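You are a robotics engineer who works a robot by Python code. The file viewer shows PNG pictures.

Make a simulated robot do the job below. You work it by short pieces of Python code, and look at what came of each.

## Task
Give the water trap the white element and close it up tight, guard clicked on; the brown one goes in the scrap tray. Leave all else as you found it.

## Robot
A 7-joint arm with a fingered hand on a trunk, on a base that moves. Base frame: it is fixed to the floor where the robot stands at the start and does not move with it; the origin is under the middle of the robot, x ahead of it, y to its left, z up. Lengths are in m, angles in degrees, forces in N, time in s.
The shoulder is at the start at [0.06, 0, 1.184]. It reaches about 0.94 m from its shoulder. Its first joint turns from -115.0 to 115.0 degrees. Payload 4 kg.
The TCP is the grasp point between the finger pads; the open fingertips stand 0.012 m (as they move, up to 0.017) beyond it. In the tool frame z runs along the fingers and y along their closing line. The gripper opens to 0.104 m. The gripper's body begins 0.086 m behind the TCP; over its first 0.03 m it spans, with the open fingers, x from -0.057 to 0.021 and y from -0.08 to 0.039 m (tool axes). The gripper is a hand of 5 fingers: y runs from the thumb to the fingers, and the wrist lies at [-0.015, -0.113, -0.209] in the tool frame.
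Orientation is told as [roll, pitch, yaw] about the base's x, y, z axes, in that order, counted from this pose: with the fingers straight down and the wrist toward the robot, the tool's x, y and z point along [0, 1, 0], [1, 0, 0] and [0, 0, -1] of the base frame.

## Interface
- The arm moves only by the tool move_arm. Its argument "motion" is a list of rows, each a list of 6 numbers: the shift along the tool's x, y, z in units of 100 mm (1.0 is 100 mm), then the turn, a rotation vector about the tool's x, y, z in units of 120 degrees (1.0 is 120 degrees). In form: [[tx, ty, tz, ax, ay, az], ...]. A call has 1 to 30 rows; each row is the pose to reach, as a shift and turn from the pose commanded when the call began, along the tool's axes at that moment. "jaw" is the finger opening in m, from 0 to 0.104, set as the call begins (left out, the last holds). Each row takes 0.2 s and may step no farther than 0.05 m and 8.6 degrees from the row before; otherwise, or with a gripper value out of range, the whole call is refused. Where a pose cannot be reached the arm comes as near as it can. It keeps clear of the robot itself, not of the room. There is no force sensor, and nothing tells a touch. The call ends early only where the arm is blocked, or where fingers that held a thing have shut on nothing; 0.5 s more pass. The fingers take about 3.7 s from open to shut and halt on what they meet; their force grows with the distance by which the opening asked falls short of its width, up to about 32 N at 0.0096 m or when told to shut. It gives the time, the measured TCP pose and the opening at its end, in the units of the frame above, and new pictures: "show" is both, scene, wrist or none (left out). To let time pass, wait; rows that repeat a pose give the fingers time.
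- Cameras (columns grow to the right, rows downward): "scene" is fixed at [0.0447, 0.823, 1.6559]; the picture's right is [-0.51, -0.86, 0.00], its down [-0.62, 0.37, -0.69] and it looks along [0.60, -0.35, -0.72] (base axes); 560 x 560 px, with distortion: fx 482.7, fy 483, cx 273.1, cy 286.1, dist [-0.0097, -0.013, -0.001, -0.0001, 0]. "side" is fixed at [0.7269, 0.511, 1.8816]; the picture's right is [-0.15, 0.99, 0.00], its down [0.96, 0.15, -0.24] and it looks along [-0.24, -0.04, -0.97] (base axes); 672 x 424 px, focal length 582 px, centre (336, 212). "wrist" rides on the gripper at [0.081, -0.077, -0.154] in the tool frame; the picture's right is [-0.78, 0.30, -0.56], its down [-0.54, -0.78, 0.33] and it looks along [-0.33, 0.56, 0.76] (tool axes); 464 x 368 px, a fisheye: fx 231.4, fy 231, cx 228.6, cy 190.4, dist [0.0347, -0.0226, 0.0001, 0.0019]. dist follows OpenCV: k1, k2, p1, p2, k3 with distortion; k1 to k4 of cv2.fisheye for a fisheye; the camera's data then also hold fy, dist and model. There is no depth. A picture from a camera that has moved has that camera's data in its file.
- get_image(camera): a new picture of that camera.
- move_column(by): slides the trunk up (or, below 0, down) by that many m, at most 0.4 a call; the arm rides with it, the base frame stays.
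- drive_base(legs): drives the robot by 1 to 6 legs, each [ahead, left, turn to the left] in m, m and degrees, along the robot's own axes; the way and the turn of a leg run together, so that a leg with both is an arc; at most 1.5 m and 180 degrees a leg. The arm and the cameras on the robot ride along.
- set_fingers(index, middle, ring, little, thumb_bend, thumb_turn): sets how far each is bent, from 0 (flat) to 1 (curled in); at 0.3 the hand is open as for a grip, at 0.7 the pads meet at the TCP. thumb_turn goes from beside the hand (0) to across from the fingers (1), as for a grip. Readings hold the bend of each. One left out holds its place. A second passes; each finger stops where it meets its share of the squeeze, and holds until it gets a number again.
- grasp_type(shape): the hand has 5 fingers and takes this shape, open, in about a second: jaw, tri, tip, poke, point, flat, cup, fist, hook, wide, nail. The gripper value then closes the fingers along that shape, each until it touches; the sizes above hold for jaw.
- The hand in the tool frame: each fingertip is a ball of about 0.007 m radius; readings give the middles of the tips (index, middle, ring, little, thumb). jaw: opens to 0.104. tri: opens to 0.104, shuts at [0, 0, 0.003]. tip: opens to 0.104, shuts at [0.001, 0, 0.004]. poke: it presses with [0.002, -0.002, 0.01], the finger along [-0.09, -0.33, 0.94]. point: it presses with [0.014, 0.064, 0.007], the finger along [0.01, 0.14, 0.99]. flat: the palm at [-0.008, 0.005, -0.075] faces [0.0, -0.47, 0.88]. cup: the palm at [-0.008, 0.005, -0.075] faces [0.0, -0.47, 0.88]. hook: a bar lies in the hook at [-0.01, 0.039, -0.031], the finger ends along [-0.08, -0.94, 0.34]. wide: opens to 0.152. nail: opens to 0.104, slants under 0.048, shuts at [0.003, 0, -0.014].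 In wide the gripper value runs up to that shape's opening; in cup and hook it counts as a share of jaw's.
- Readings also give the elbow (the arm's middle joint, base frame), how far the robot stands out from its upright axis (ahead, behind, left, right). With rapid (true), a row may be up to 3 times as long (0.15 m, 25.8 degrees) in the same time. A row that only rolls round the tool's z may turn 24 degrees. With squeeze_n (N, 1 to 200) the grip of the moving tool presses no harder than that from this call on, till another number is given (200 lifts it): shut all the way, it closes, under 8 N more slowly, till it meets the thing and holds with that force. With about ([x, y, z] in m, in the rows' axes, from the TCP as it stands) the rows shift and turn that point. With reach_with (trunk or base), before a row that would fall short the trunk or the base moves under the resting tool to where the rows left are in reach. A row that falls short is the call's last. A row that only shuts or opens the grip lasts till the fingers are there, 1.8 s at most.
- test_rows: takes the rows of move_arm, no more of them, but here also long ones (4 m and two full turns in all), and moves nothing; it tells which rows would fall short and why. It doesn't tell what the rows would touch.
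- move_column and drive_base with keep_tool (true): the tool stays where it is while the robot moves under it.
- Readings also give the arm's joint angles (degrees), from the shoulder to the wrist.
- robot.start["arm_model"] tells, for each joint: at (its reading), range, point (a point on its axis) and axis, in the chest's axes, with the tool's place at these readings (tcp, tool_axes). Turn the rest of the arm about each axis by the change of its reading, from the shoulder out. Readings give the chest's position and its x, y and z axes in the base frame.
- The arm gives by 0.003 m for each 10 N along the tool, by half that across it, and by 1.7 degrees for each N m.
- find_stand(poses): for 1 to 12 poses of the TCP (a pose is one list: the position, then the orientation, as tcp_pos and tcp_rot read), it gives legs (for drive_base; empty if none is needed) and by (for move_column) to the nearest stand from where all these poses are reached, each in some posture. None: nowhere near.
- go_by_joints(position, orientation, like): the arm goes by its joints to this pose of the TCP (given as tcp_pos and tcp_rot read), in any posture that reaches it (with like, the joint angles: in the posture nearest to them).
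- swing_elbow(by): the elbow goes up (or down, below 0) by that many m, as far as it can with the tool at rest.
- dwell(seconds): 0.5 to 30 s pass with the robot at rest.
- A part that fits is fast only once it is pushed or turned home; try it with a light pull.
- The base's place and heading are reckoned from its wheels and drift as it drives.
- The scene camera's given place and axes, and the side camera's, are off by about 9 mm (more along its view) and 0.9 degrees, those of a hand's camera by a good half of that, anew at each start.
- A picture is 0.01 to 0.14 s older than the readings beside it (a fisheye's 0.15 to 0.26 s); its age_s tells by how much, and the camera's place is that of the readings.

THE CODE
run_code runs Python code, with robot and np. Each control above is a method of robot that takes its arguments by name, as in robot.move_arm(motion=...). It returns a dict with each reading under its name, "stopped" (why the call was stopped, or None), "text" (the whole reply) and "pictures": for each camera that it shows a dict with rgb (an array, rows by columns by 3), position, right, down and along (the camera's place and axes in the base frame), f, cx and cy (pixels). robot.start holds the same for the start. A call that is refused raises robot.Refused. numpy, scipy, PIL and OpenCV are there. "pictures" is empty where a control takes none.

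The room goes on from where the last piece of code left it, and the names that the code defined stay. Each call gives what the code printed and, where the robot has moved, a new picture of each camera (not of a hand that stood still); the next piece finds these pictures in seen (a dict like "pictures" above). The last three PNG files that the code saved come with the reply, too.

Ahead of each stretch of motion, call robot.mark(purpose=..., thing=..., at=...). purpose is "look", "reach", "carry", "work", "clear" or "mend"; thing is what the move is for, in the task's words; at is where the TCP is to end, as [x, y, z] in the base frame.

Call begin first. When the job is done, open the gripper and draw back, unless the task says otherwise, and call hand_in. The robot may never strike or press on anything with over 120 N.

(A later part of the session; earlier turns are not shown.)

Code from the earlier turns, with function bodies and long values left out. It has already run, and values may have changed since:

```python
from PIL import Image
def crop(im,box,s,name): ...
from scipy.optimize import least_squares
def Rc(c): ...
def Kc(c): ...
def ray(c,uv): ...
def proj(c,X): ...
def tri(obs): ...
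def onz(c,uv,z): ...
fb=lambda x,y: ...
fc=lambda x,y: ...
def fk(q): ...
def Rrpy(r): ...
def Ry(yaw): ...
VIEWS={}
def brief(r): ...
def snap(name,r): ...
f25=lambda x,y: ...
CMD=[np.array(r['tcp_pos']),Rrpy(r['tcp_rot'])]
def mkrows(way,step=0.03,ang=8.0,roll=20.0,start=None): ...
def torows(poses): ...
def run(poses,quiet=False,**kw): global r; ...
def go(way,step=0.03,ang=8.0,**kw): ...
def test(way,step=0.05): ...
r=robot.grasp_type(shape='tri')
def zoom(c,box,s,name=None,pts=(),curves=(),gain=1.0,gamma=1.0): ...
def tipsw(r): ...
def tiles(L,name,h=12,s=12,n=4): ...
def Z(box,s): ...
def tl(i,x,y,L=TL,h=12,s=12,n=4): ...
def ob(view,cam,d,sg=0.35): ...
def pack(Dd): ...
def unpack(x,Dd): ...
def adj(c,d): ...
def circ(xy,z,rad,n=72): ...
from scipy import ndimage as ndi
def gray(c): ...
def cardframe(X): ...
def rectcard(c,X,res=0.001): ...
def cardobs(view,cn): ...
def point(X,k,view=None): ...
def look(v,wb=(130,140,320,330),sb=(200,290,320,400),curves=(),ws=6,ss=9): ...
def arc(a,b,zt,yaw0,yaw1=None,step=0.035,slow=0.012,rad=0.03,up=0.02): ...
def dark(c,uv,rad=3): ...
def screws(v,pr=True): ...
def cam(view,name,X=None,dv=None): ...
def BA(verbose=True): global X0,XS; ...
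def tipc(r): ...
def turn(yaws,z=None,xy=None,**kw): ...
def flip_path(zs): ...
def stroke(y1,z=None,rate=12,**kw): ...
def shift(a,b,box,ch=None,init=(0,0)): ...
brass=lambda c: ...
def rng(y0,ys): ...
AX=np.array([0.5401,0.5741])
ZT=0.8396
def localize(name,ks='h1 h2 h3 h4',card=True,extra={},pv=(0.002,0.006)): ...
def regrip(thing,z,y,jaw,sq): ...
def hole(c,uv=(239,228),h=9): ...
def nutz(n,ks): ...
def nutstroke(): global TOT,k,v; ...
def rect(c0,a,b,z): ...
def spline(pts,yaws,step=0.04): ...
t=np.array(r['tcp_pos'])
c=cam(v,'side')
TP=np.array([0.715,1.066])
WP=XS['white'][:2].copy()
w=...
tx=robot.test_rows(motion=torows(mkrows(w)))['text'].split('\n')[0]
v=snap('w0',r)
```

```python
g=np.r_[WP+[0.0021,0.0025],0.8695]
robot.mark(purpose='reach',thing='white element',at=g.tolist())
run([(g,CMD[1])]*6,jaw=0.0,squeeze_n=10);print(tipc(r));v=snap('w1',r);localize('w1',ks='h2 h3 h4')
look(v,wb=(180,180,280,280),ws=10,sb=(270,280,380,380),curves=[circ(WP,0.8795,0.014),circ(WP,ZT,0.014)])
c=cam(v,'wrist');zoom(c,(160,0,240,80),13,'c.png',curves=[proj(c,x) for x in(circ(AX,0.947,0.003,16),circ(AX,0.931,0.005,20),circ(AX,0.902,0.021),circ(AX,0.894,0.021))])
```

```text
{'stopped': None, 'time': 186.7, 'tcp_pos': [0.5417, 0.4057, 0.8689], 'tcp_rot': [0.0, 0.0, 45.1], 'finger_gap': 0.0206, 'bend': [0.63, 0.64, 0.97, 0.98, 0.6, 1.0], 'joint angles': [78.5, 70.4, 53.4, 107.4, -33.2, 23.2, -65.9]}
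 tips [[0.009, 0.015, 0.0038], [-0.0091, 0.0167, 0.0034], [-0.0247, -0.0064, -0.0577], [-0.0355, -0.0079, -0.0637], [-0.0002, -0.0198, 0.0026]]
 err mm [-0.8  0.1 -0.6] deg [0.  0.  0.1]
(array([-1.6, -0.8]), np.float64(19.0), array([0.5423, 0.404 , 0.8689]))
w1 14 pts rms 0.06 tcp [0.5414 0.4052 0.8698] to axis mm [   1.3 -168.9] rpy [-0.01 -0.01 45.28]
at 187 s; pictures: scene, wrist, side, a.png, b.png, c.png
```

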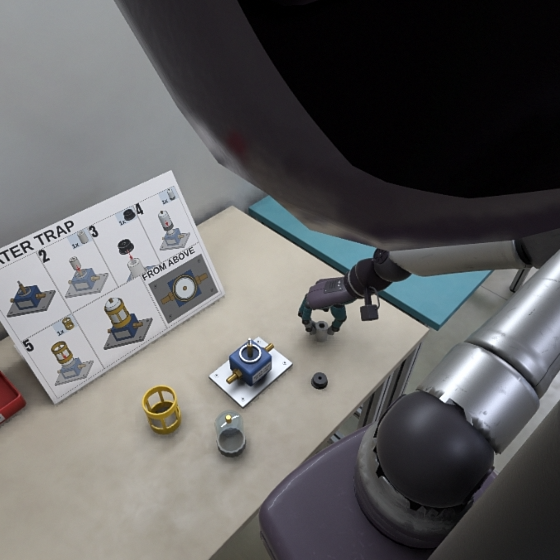

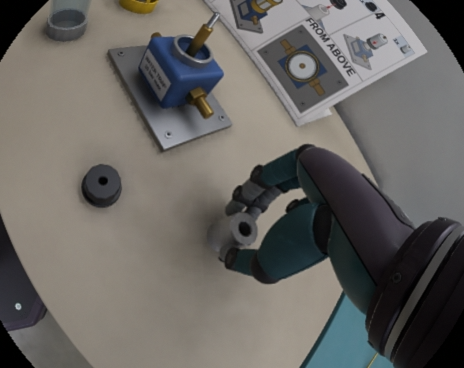

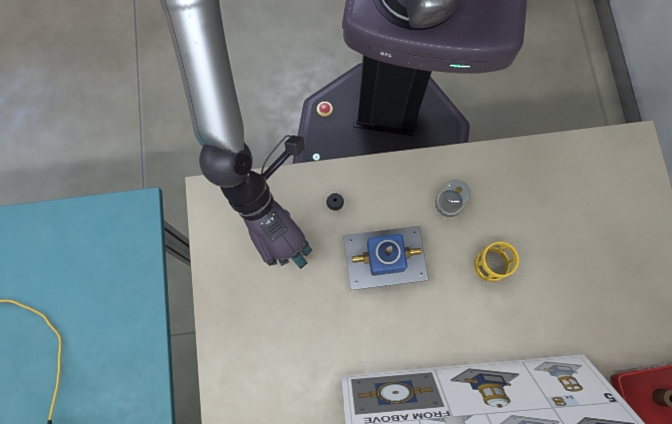

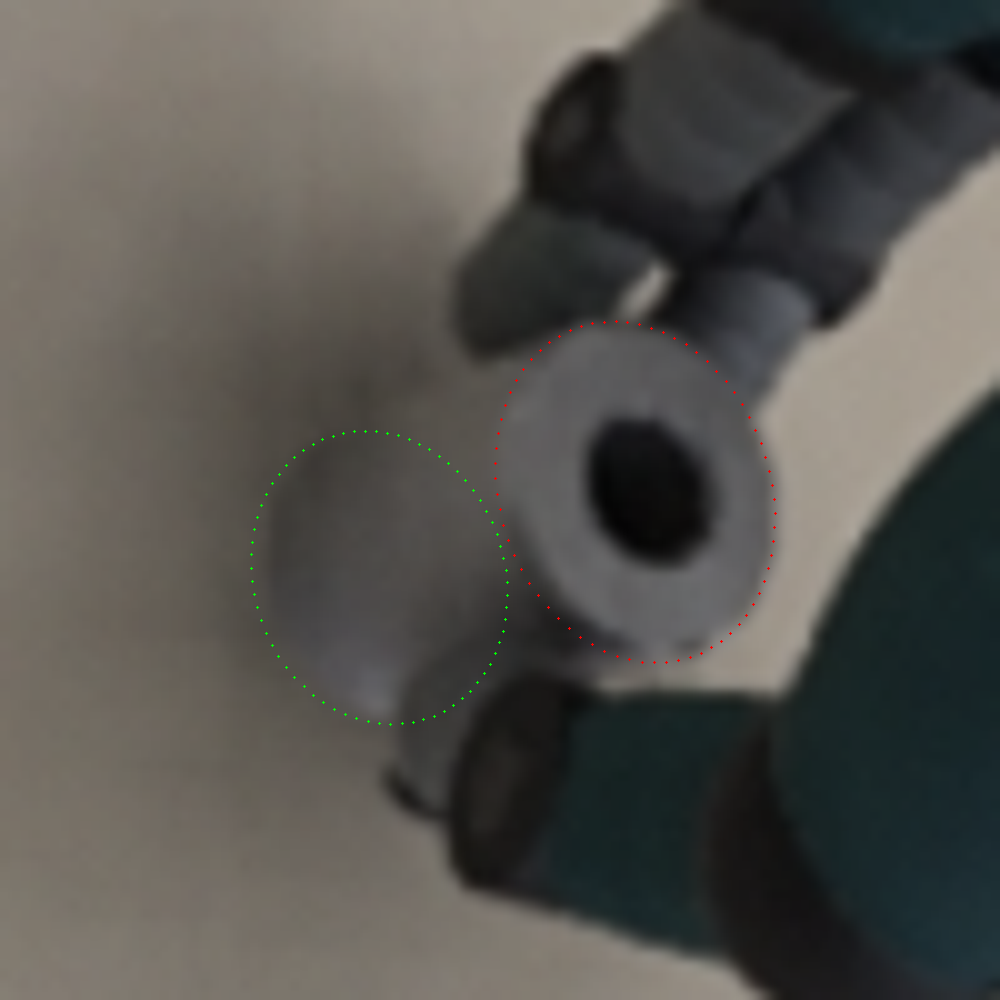

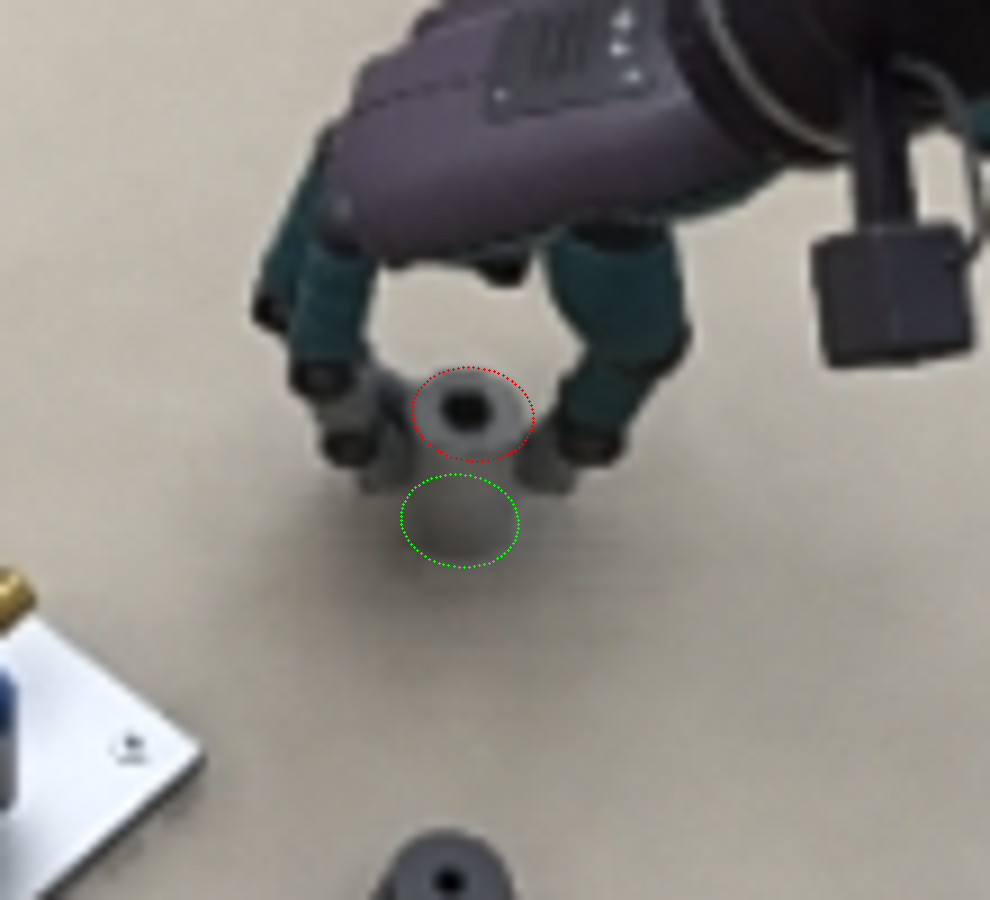

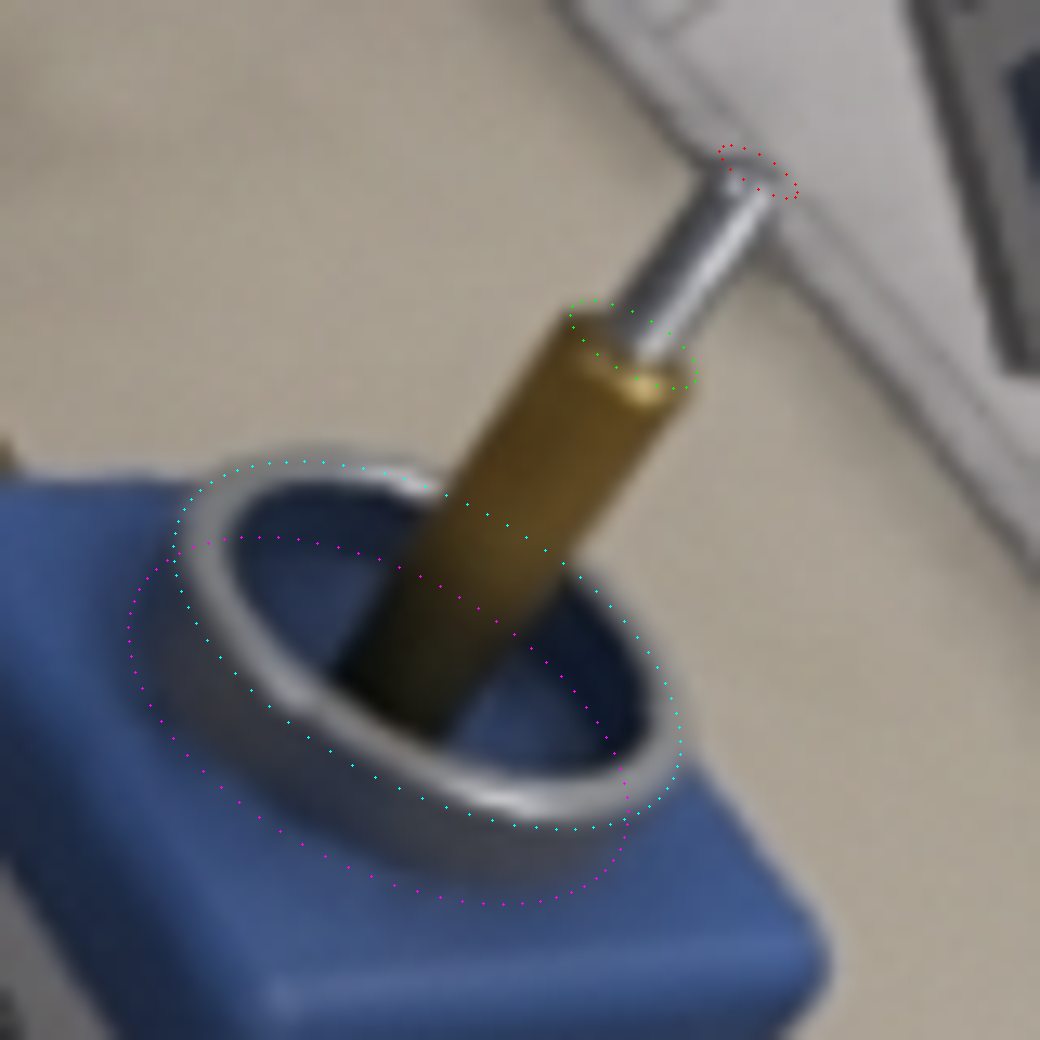

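```python
robot.mark(purpose='carry',thing='white element onto the stem',at=[*AX.tolist(),0.9245])
w=arc(CMD[0],[*AX,0.988],(0.955,0.995),45,45,up=0.022,slow=0.007)+[([*AX,0.9855],45),([*AX,0.985],45)]
w=[(CMD[0]+[0,0,0.008],45)]+w
print(np.array([p for p,_ in mkrows(w)]))
go(w)
v=snap('w2',r);t,R=localize('w2',ks='h1 h2 h3')
look(v,wb=(170,180,280,280),ws=10,sb=(215,295,285,375),ss=13,curves=[circ(t,t[2]+0.0097,0.014),circ(t,t[2]-0.0303,0.014)])
```

```text
[[0.5425 0.4056 0.8775]
 [0.5425 0.4056 0.8969]
 [0.5425 0.4056 0.9163]
 [0.5425 0.4056 0.9356]
 [0.5425 0.4056 0.955 ]
 [0.5424 0.4188 0.985 ]
 [0.5419 0.4474 1.0024]
 [0.5415 0.4799 1.0111]
 [0.541  0.5135 1.014 ]
 [0.5405 0.547  1.0114]
 [0.5401 0.5741 0.995 ]
 [0.5401 0.5741 0.988 ]
 [0.5401 0.5741 0.9855]
 [0.5401 0.5741 0.985 ]]
{'stopped': None, 'time': 189.7, 'tcp_pos': [0.5386, 0.5754, 0.9844], 'tcp_rot': [0.0, 0.0, 45.1], 'finger_gap': 0.0197, 'bend': [0.64, 0.64, 1.0, 1.0, 0.6, 1.0], 'joint angles': [62.3, 43.6, 60.0, 124.7, -21.7, 11.4, -42.8]}
 tips [[0.009, 0.015, 0.0038], [-0.0077, 0.0159, 0.0043], [-0.0248, -0.0043, -0.0652], [-0.0371, -0.0041, -0.0695], [0.001, -0.0196, 0.0032]]
 err mm [-1.5  1.3 -0.6] deg [0.  0.  0.1]
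w2 23 pts rms 0.04 tcp [0.54   0.5761 0.9865] to axis mm [-0.1  2. ] rpy [-0.08 -0.   45.28]
at 190 s; pictures: scene, wrist, side, a.png, b.png
```

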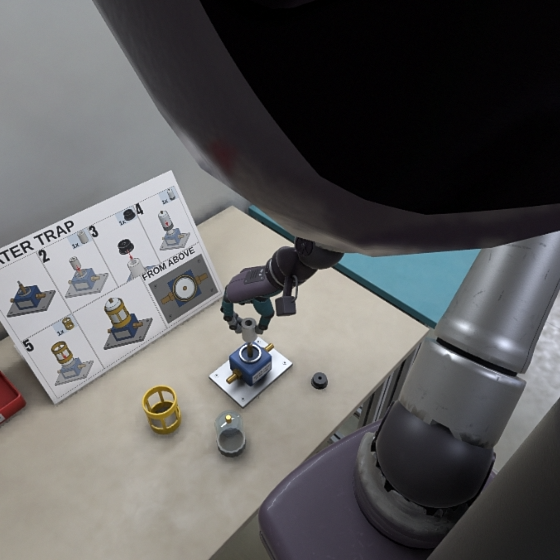

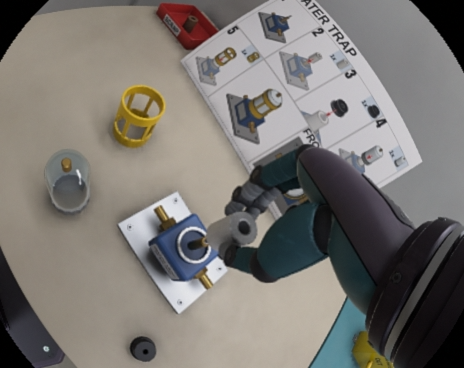

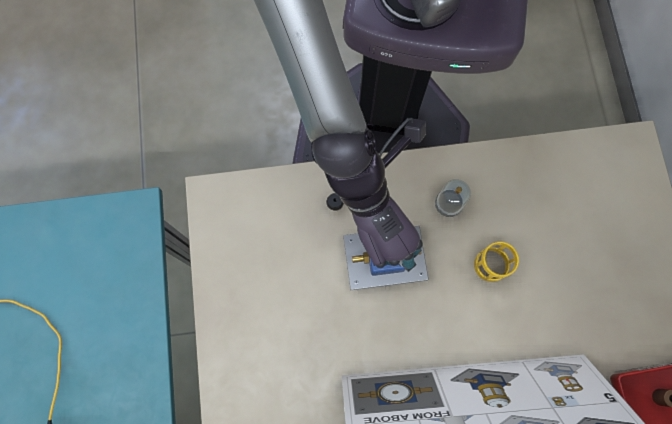

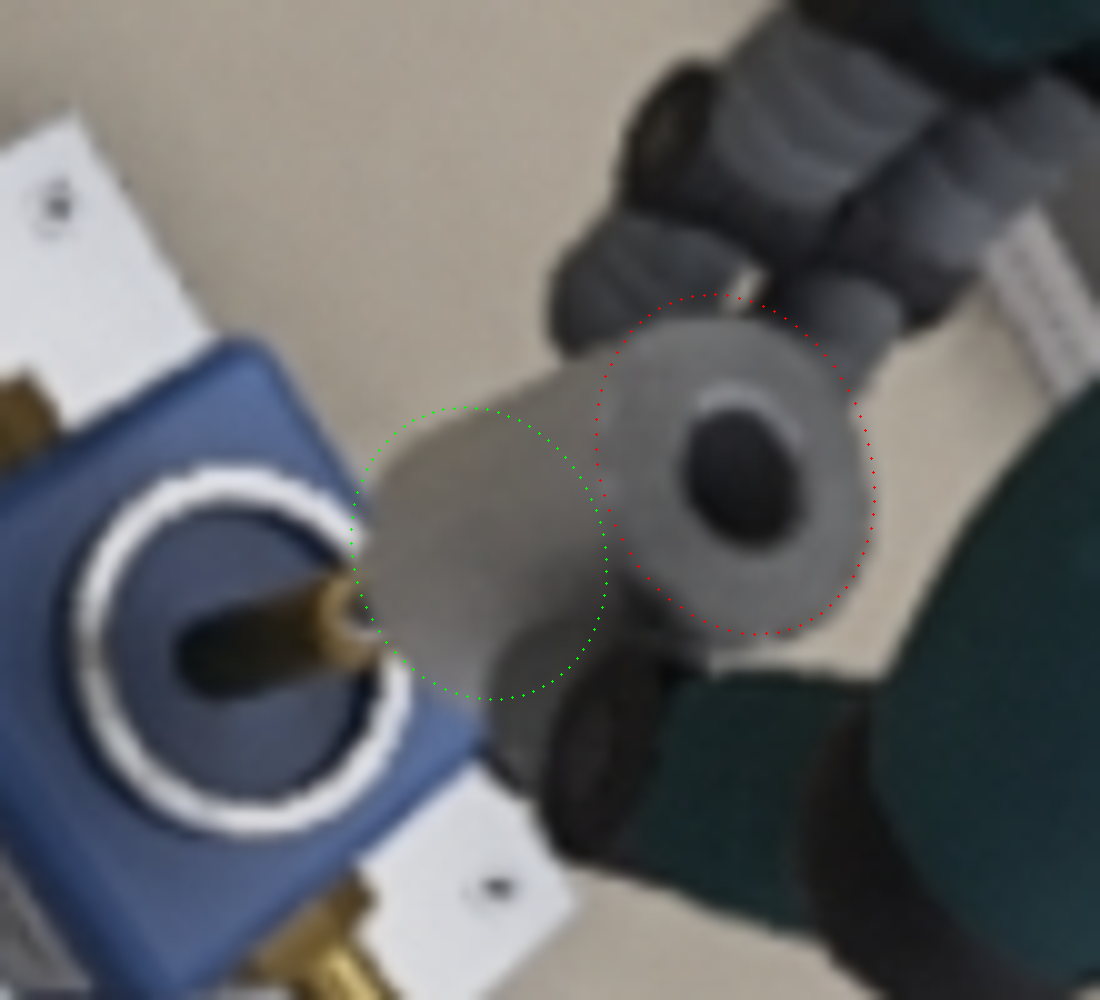

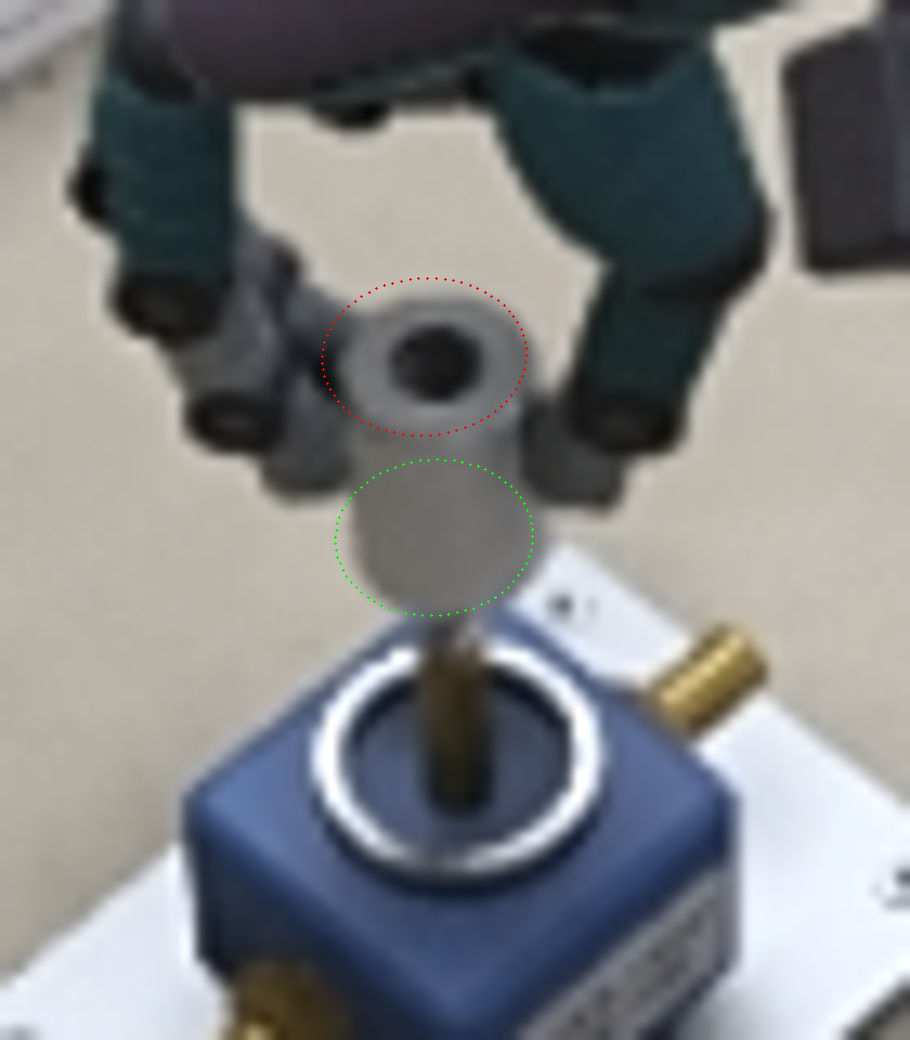

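```python
def contour(c,p,model,n=48):
    top=p[:3];a=np.array([p[3],p[4],1.]);a/=np.linalg.norm(a);dr=p[5]
    w=c['position']-top;e1=w-a*(w@a);dist=np.linalg.norm(e1);e1/=dist;e2=np.cross(a,e1);A=[];B=[]
    for m in model:
        if m[0]=='side':
            rad=m[3]+dr;th=np.arccos(rad/dist)
            for s in(1,-1):
                dd=np.linspace(m[1],m[2],10)[:,None];X=top-a*dd+rad*(np.cos(th)*e1+s*np.sin(th)*e2);A.append(X);B.append(X-a*1e-4)
        else:
            lo,hi,k={'all':(0,360-360/n,n),'near':(-75,75,n//2),'far':(90,270,n//2),'hole':(0,345,24),'holenear':(-100,100,14)}[m[0]];t=np.radians(np.linspace(lo,hi,k))[:,None];rad=m[2]+(0 if m[0].startswith('hole') else dr)
            f=lambda t:top-a*m[1]+rad*(np.cos(t)*e1+np.sin(t)*e2);A.append(f(t));B.append(f(t+0.01))
    u=proj(c,np.vstack(A));tg=proj(c,np.vstack(B))-u;tg/=np.linalg.norm(tg,axis=1)[:,None];return u,np.c_[-tg[:,1],tg[:,0]]
def fitcyl(v,p0,model,cams=('wrist','scene'),sig=(0.004,0.004,0.001,0.05,0.05,0.0005),rng=(3,2,1.5,1.2),thr=3.0):
    p0=np.r_[p0,np.zeros(6-len(p0))];p=p0.copy();cs=[cam(v,n) for n in cams]
    ims=[ndi.gaussian_filter(c['rgb'].astype(float),(0.5,0.5,0)) for c in cs]
    for rr in rng:
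        T=[]
        for c,im in zip(cs,ims):
            u,nn=contour(c,p,model);o=np.arange(-rr,rr+.01,0.1);Q=u[:,None]+nn[:,None]*o[None,:,None]
            pr=np.stack([ndi.map_coordinates(im[...,k],[Q[...,1],Q[...,0]],order=3) for k in range(3)],-1);g=np.linalg.norm(np.gradient(pr,0.1,axis=1),axis=2)/1.73
            j=g.argmax(1);gm=g.max(1);ok=(j>0)&(j<len(o)-1)&(gm>thr);T.append((Q[np.arange(len(u)),j],nn,ok))
        def res(q):return np.r_[np.concatenate([(((contour(c,q,model)[0]-m)*nn).sum(1))[ok]/0.6 for c,(m,nn,ok) in zip(cs,T)]),(q-p0)/sig]
        s=least_squares(res,p,x_scale=np.array(sig),loss='soft_l1',f_scale=0.7);p=s.x
    print('fit top',p[:3],'tilt deg',np.degrees(p[3:5]).round(1),'dr',round(p[5]*1000,2),'n',[int(t[2].sum()) for t in T],'med',round(float(np.median(np.abs(s.fun[:-6]))*0.6),2))
    return p
def showfit(v,p,model,wb=(170,180,280,280),ws=10,ss=14):
    c=cam(v,'wrist');zoom(c,wb,ws,'a.png',curves=[contour(c,p,model)[0]],gamma=0.75)
    c=cam(v,'scene');u=contour(c,p,model)[0];x,y=u.mean(0).astype(int);zoom(c,(x-35,y-35,x+35,y+40),ss,'b.png',curves=[u],gamma=0.75)
def at(p,d):return p[:3]-d*np.array([p[3],p[4],1.])
EL=[('all',0,0.0135),('holenear',0,0.0058),('side',0.004,0.038,0.0135),('near',0.04,0.0135)]
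pe=fitcyl(VIEWS['e0'],[*AX,0.934],EL);print((at(pe,0)[:2]-AX)*1000,(at(pe,0.04)[:2]-AX)*1000)
pe=fitcyl(VIEWS['w0'],[*WP,0.8795],EL);print((at(pe,0)[:2]-WP)*1000,(at(pe,0.04)[:2]-WP)*1000)
for cs in(('wrist',),('wrist','scene')):
    pe=fitcyl(v,[t[0]-0.001,t[1]-0.001,t[2]+0.0097],EL,cams=cs);print('top/bottom off mm',(at(pe,0)[:2]-AX)*1000,(at(pe,0.04)[:2]-AX)*1000)
showfit(v,pe,EL)
```

```text
fit top [0.54   0.5744 0.9338] tilt deg [-1.4  1. ] dr 0.19 n [73, 88] med 0.22
[-0.0641  0.3197] [ 0.9404 -0.4037]
fit top [0.54  0.403 0.88 ] tilt deg [-0.7 -0.1] dr 0.22 n [92, 105] med 0.23
[-0.409  -0.1565] [ 0.0583 -0.0836]
fit top [0.5394 0.5748 0.9967] tilt deg [1.8 0.1] dr 0.19 n [87] med 0.26
top/bottom off mm [-0.7217  0.7455] [-1.997   0.6788]
fit top [0.5388 0.5749 0.9971] tilt deg [ 1.6 -0. ] dr 0.09 n [86, 86] med 0.33
top/bottom off mm [-1.3268  0.7769] [-2.4351  0.7946]
at 190 s; pictures: a.png, b.png
```

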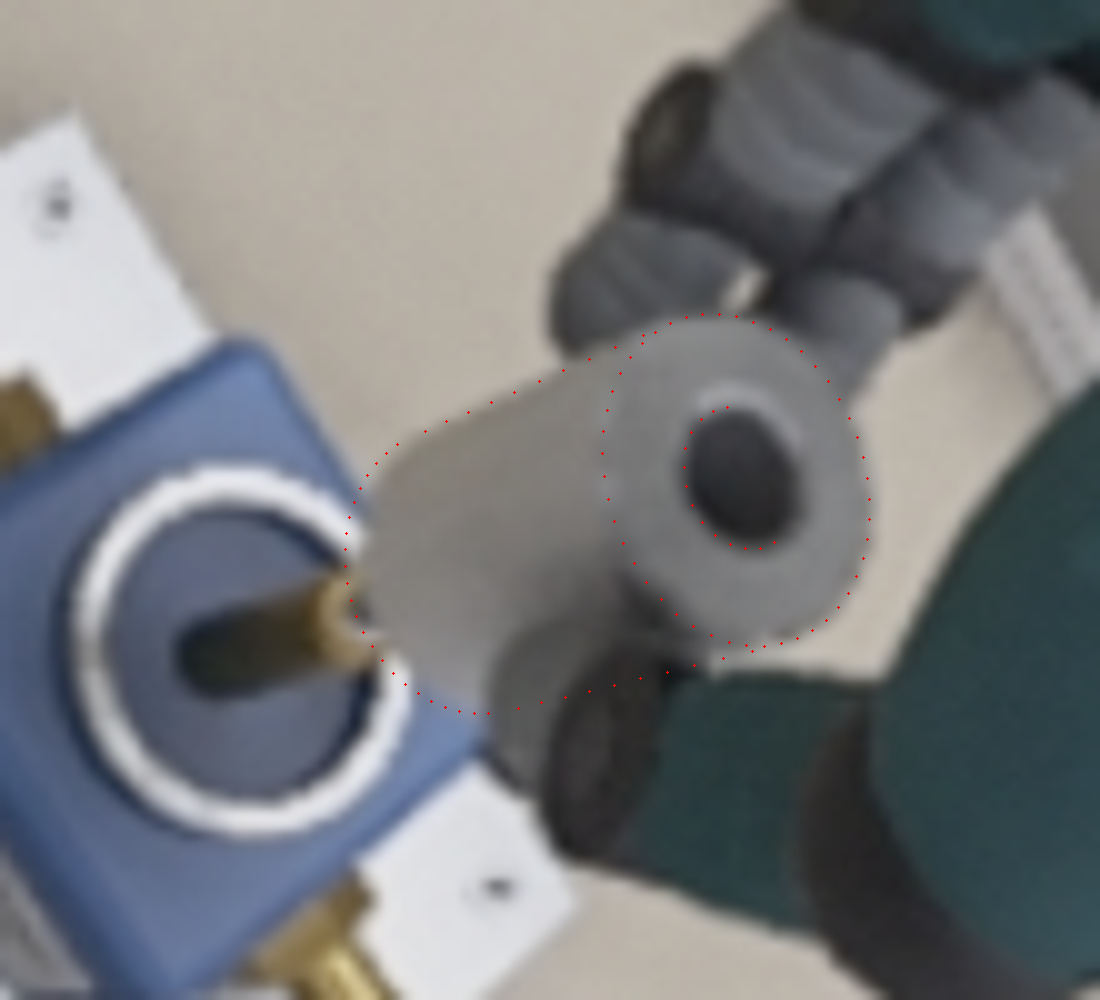

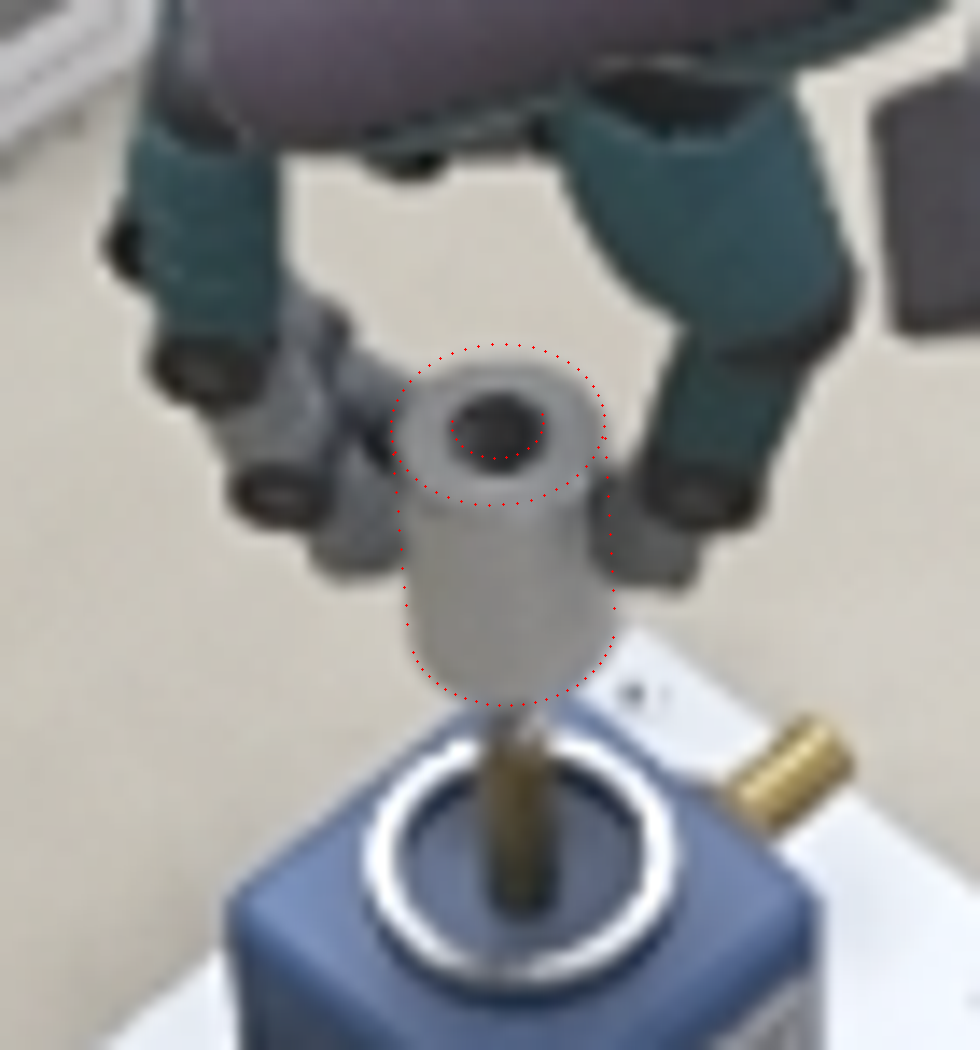

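```python
xy=AX+[0.0012,-0.0007]
go([([*xy,0.980],45),([*xy,0.968],45,0.004),([*xy,0.9665],45),([*xy,0.966],45)])
v=snap('w3',r);t,R=localize('w3',ks='h1 h2 h3')
EL=[('all',0,0.0137),('holenear',0,0.0058),('side',0.004,0.037,0.0137),('near',0.0392,0.0137)]
for cs in(('wrist',),('wrist','scene')):
    pe=fitcyl(v,[t[0]-0.001,t[1]-0.001,t[2]+0.0097],EL,cams=cs);print('top/bottom off mm',(at(pe,0)[:2]-AX)*1000,(at(pe,0.04)[:2]-AX)*1000)
showfit(v,pe,EL)
```

```text
{'stopped': None, 'time': 191.2, 'tcp_pos': [0.5411, 0.5737, 0.9674], 'tcp_rot': [0.0, 0.0, 45.1], 'finger_gap': 0.0187, 'bend': [0.64, 0.64, 1.0, 1.0, 0.6, 1.0], 'joint angles': [59.7, 45.8, 56.3, 124.4, -22.9, 8.8, -43.3]}
 tips [[0.009, 0.015, 0.0038], [-0.0077, 0.0159, 0.0043], [-0.0248, -0.0043, -0.0652], [-0.0371, -0.0041, -0.0695], [0.0016, -0.0208, 0.0025]]
 err mm [-0.2  0.3  1.4] deg [0.  0.  0.1]
w3 24 pts rms 0.06 tcp [0.5407 0.5746 0.9669] to axis mm [0.6 0.5] rpy [-0.1  -0.04 45.27]
fit top [0.5403 0.5733 0.9766] tilt deg [ 0.5 -0.4] dr -0.14 n [91] med 0.29
top/bottom off mm [ 0.1758 -0.841 ] [-0.165  -0.5397]
fit top [0.5399 0.5733 0.9767] tilt deg [ 0.4 -0.6] dr -0.22 n [90, 93] med 0.3
top/bottom off mm [-0.1574 -0.8118] [-0.4286 -0.3965]
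at 191 s; pictures: scene, wrist, side, a.png, b.png
```

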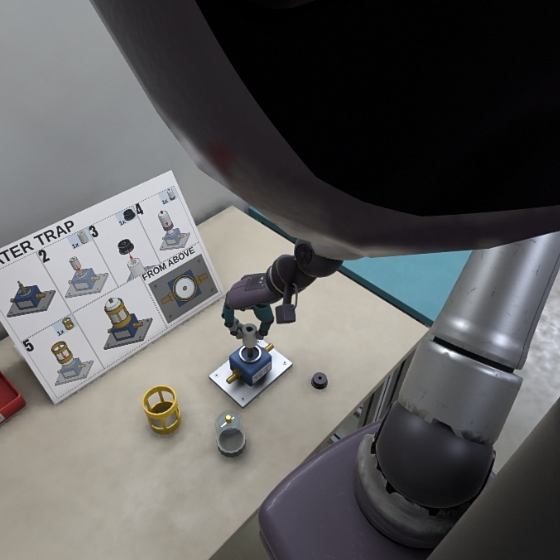

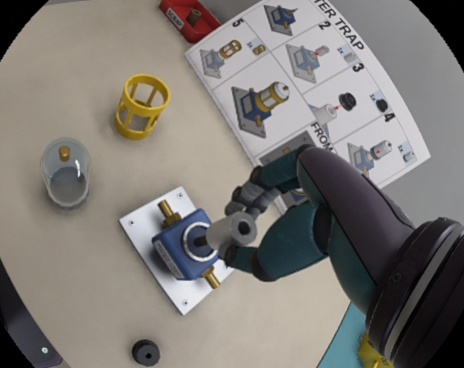

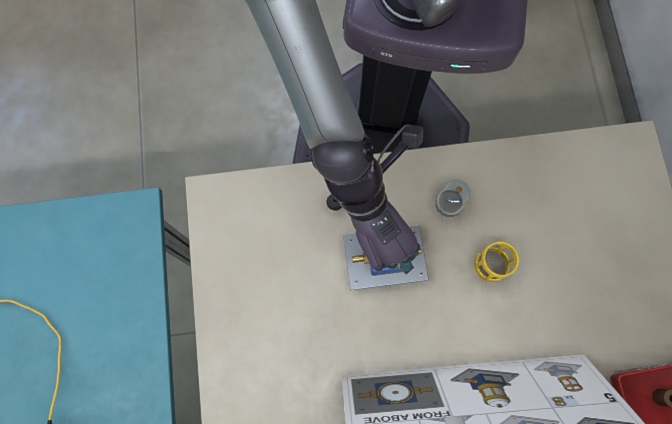

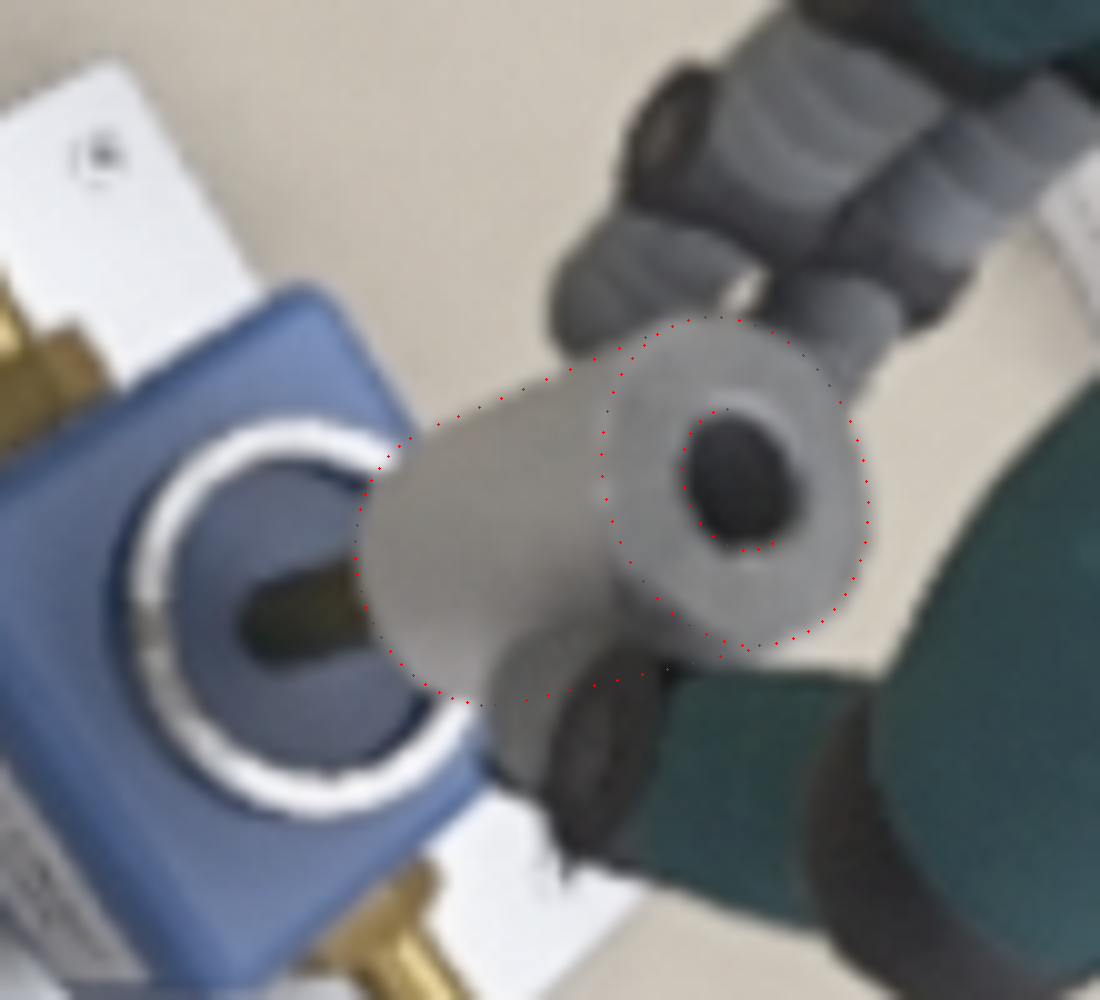

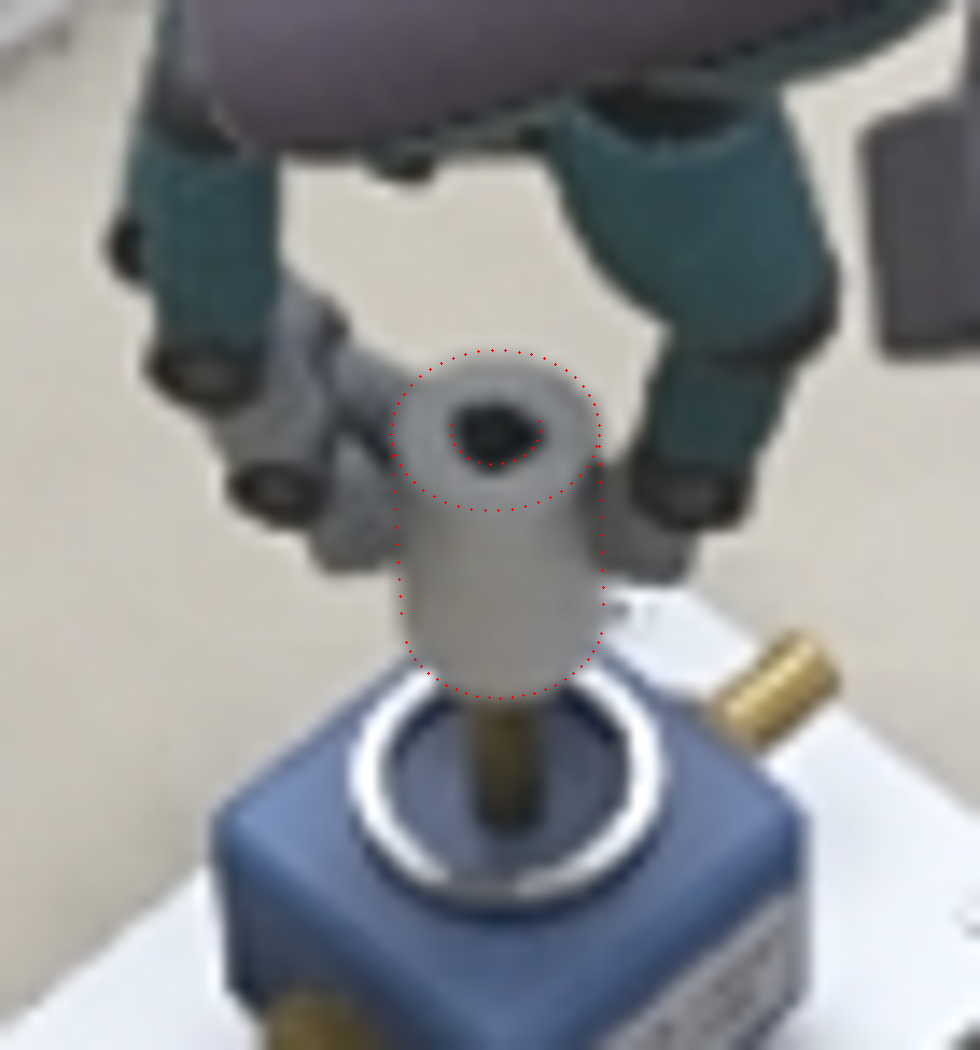

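```python
xy=xy+[0.0003,0.0005]
go([([*xy,0.954],45,0.003)])
assert r['e'][2]<0.0025 and r['stopped'] is None
go([([*xy,0.930],45,0.006),([*xy,0.9215],45,0.003)])
v=snap('w4',r);t,R=localize('w4',ks='h1 h2 h3')
EL2=[('all',0,0.0137),('side',0.004,0.03,0.0137)]
pe=fitcyl(v,[*AX,0.934],EL2,sig=(0.001,0.001,0.004,0.02,0.02,0.0003));pb=fitcyl(VIEWS['e0'],[*AX,0.934],EL2,sig=(0.001,0.001,0.004,0.02,0.02,0.0003))
showfit(v,pe,EL2)
```

```text
{'stopped': None, 'time': 193.0, 'tcp_pos': [0.5402, 0.5745, 0.9542], 'tcp_rot': [0.0, 0.0, 45.1], 'finger_gap': 0.0189, 'bend': [0.64, 0.64, 1.0, 1.0, 0.6, 1.0], 'joint angles': [58.1, 47.2, 53.9, 124.4, -23.7, 6.8, -43.6]}
 tips [[0.0095, 0.014, 0.0037], [-0.0077, 0.0159, 0.0043], [-0.0248, -0.0043, -0.0652], [-0.0371, -0.0041, -0.0695], [0.0, -0.0213, 0.0035]]
 err mm [-1.4  0.6  0.2] deg [0.  0.  0.1]
{'stopped': None, 'time': 194.7, 'tcp_pos': [0.5393, 0.5739, 0.9233], 'tcp_rot': [-0.1, -0.1, 45.1], 'finger_gap': 0.0185, 'bend': [0.63, 0.64, 1.0, 1.0, 0.61, 1.0], 'joint angles': [54.4, 50.9, 48.5, 123.9, -25.4, 2.3, -44.6]}
 tips [[0.0094, 0.0154, 0.0038], [-0.0077, 0.0159, 0.0043], [-0.0248, -0.0043, -0.0652], [-0.0371, -0.0041, -0.0695], [-0.0001, -0.0197, 0.0032]]
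 err mm [-2.3  0.   1.8] deg [ 0.   -0.14  0.1 ]
w4 24 pts rms 0.06 tcp [0.5397 0.5749 0.9253] to axis mm [-0.4  0.8] rpy [-0.06 -0.01 45.24]
fit top [0.5393 0.5742 0.9361] tilt deg [ 1.5 -1.5] dr -0.45 n [54, 65] med 0.3
fit top [0.54   0.5743 0.9343] tilt deg [2.4 0.1] dr 0.05 n [54, 52] med 0.22
at 195 s; pictures: scene, wrist, side, a.png, b.png
```

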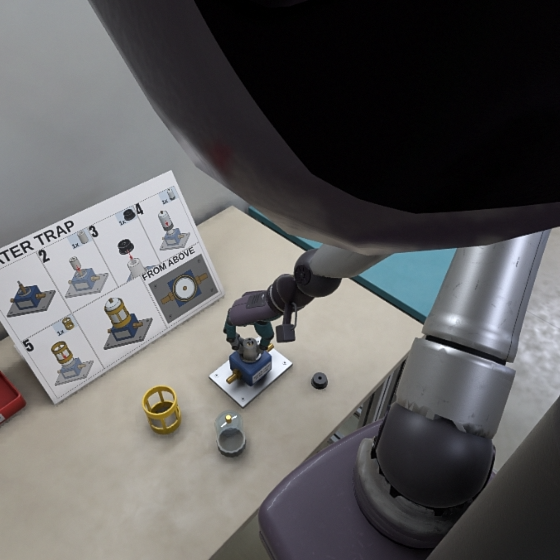

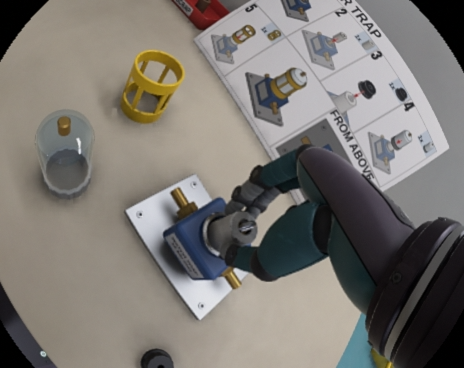

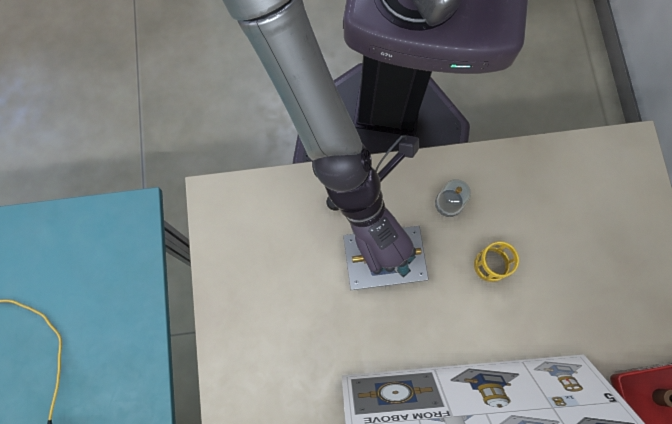

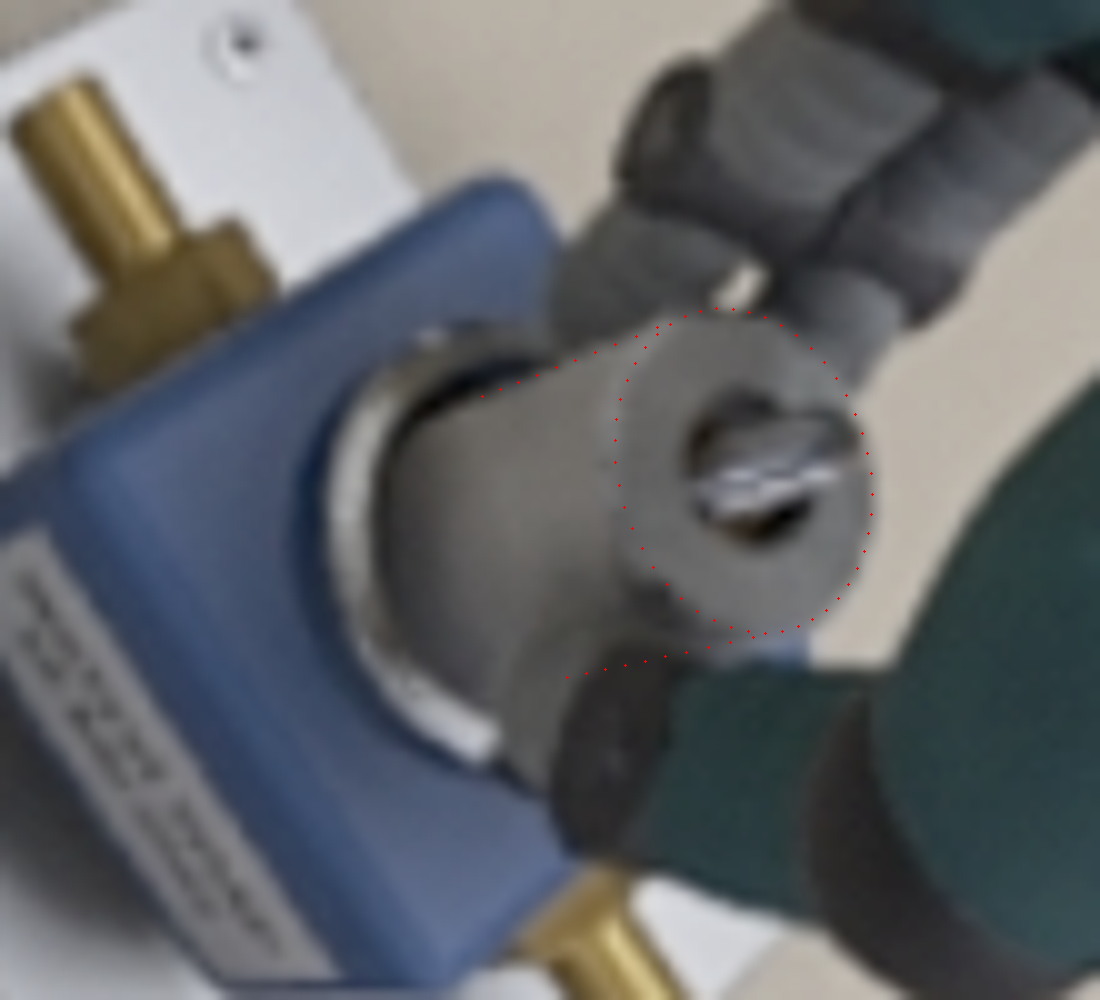

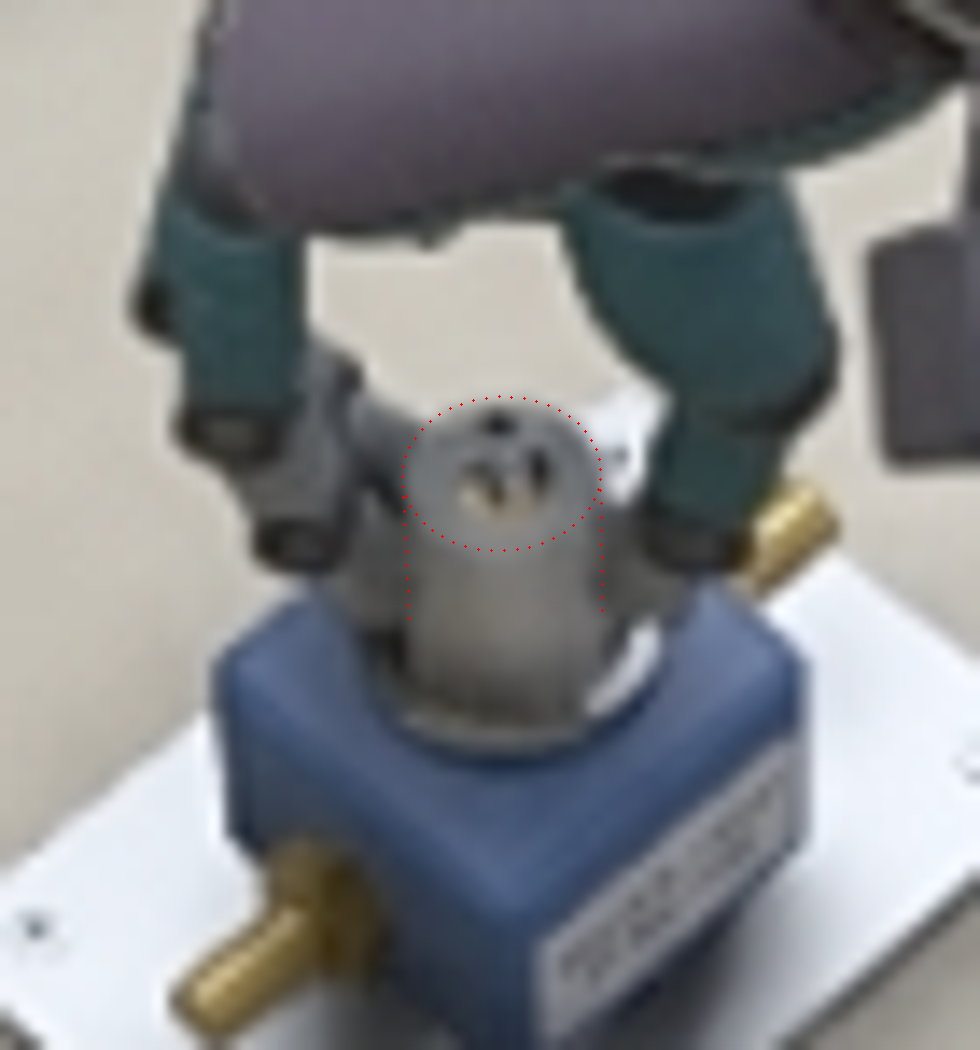

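```python
robot.mark(purpose='work',thing='white element',at=[*xy.tolist(),0.920])
go([([*xy,0.9195],45)])
robot.mark(purpose='clear',thing='white element',at=[*xy.tolist(),0.96])
run([(np.r_[xy,z],CMD[1]) for z in(0.921,0.9225,0.9235,0.924)],jaw=0.046)
v=snap('w5',r);localize('w5',ks='h1 h2 h3')
pe=fitcyl(v,[*AX,0.934],EL2,sig=(0.001,0.001,0.004,0.02,0.02,0.0003))
def pair(names,cn,box,s,name,curves=(),gamma=0.7):
    L=[]
    for n in names:
        c=cam(VIEWS[n],cn);L.append(zoom(c,box,s,None,curves=[proj(c,x) for x in curves],gamma=gamma))
    T=Image.new('RGB',(sum(i.width for i in L),L[0].height))
    for i,I in enumerate(L):T.paste(I,(i*I.width,0))
    T.save(name)
C=[circ(AX,0.934,0.0137,36),circ(AX,0.934,0.0058,16)]
pair(['e0','w5'],'wrist',(200,200,265,260),11,'a.png',C);pair(['e0','w5'],'scene',(232,328,268,368),18,'b.png',C)
```

```text
{'stopped': None, 'time': 195.0, 'tcp_pos': [0.5394, 0.574, 0.9229], 'tcp_rot': [-0.1, -0.1, 45.1], 'finger_gap': 0.0186, 'bend': [0.63, 0.64, 1.0, 1.0, 0.61, 1.0], 'joint angles': [54.3, 50.9, 48.4, 123.8, -25.5, 2.3, -44.6]}
 tips [[0.0094, 0.0154, 0.0038], [-0.0077, 0.0159, 0.0043], [-0.0248, -0.0043, -0.0652], [-0.0371, -0.0041, -0.0695], [-0.0001, -0.0197, 0.0032]]
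 err mm [-2.2  0.1  3.4] deg [ 0.   -0.14  0.1 ]
{'stopped': None, 'time': 196.3, 'tcp_pos': [0.5396, 0.5734, 0.9236], 'tcp_rot': [0.0, 0.0, 45.1], 'finger_gap': 0.0467, 'bend': [0.52, 0.52, 0.97, 0.97, 0.52, 1.0], 'joint angles': [54.5, 50.8, 48.6, 123.8, -25.4, 2.6, -44.5]}
 tips [[0.0093, 0.0292, 0.004], [-0.0075, 0.0301, 0.0035], [-0.025, -0.006, -0.0585], [-0.0361, -0.0083, -0.0628], [-0.0001, -0.0315, 0.0038]]
 err mm [-2.  -0.5 -0.4] deg [0.  0.  0.1]
w5 24 pts rms 0.06 tcp [0.54   0.5742 0.9236] to axis mm [-0.1  0.1] rpy [-0.05  0.05 45.27]
fit top [0.5397 0.5737 0.9338] tilt deg [ 1.6 -0.4] dr 0.25 n [58, 56] med 0.28
at 196 s; pictures: scene, wrist, side, a.png, b.png
```

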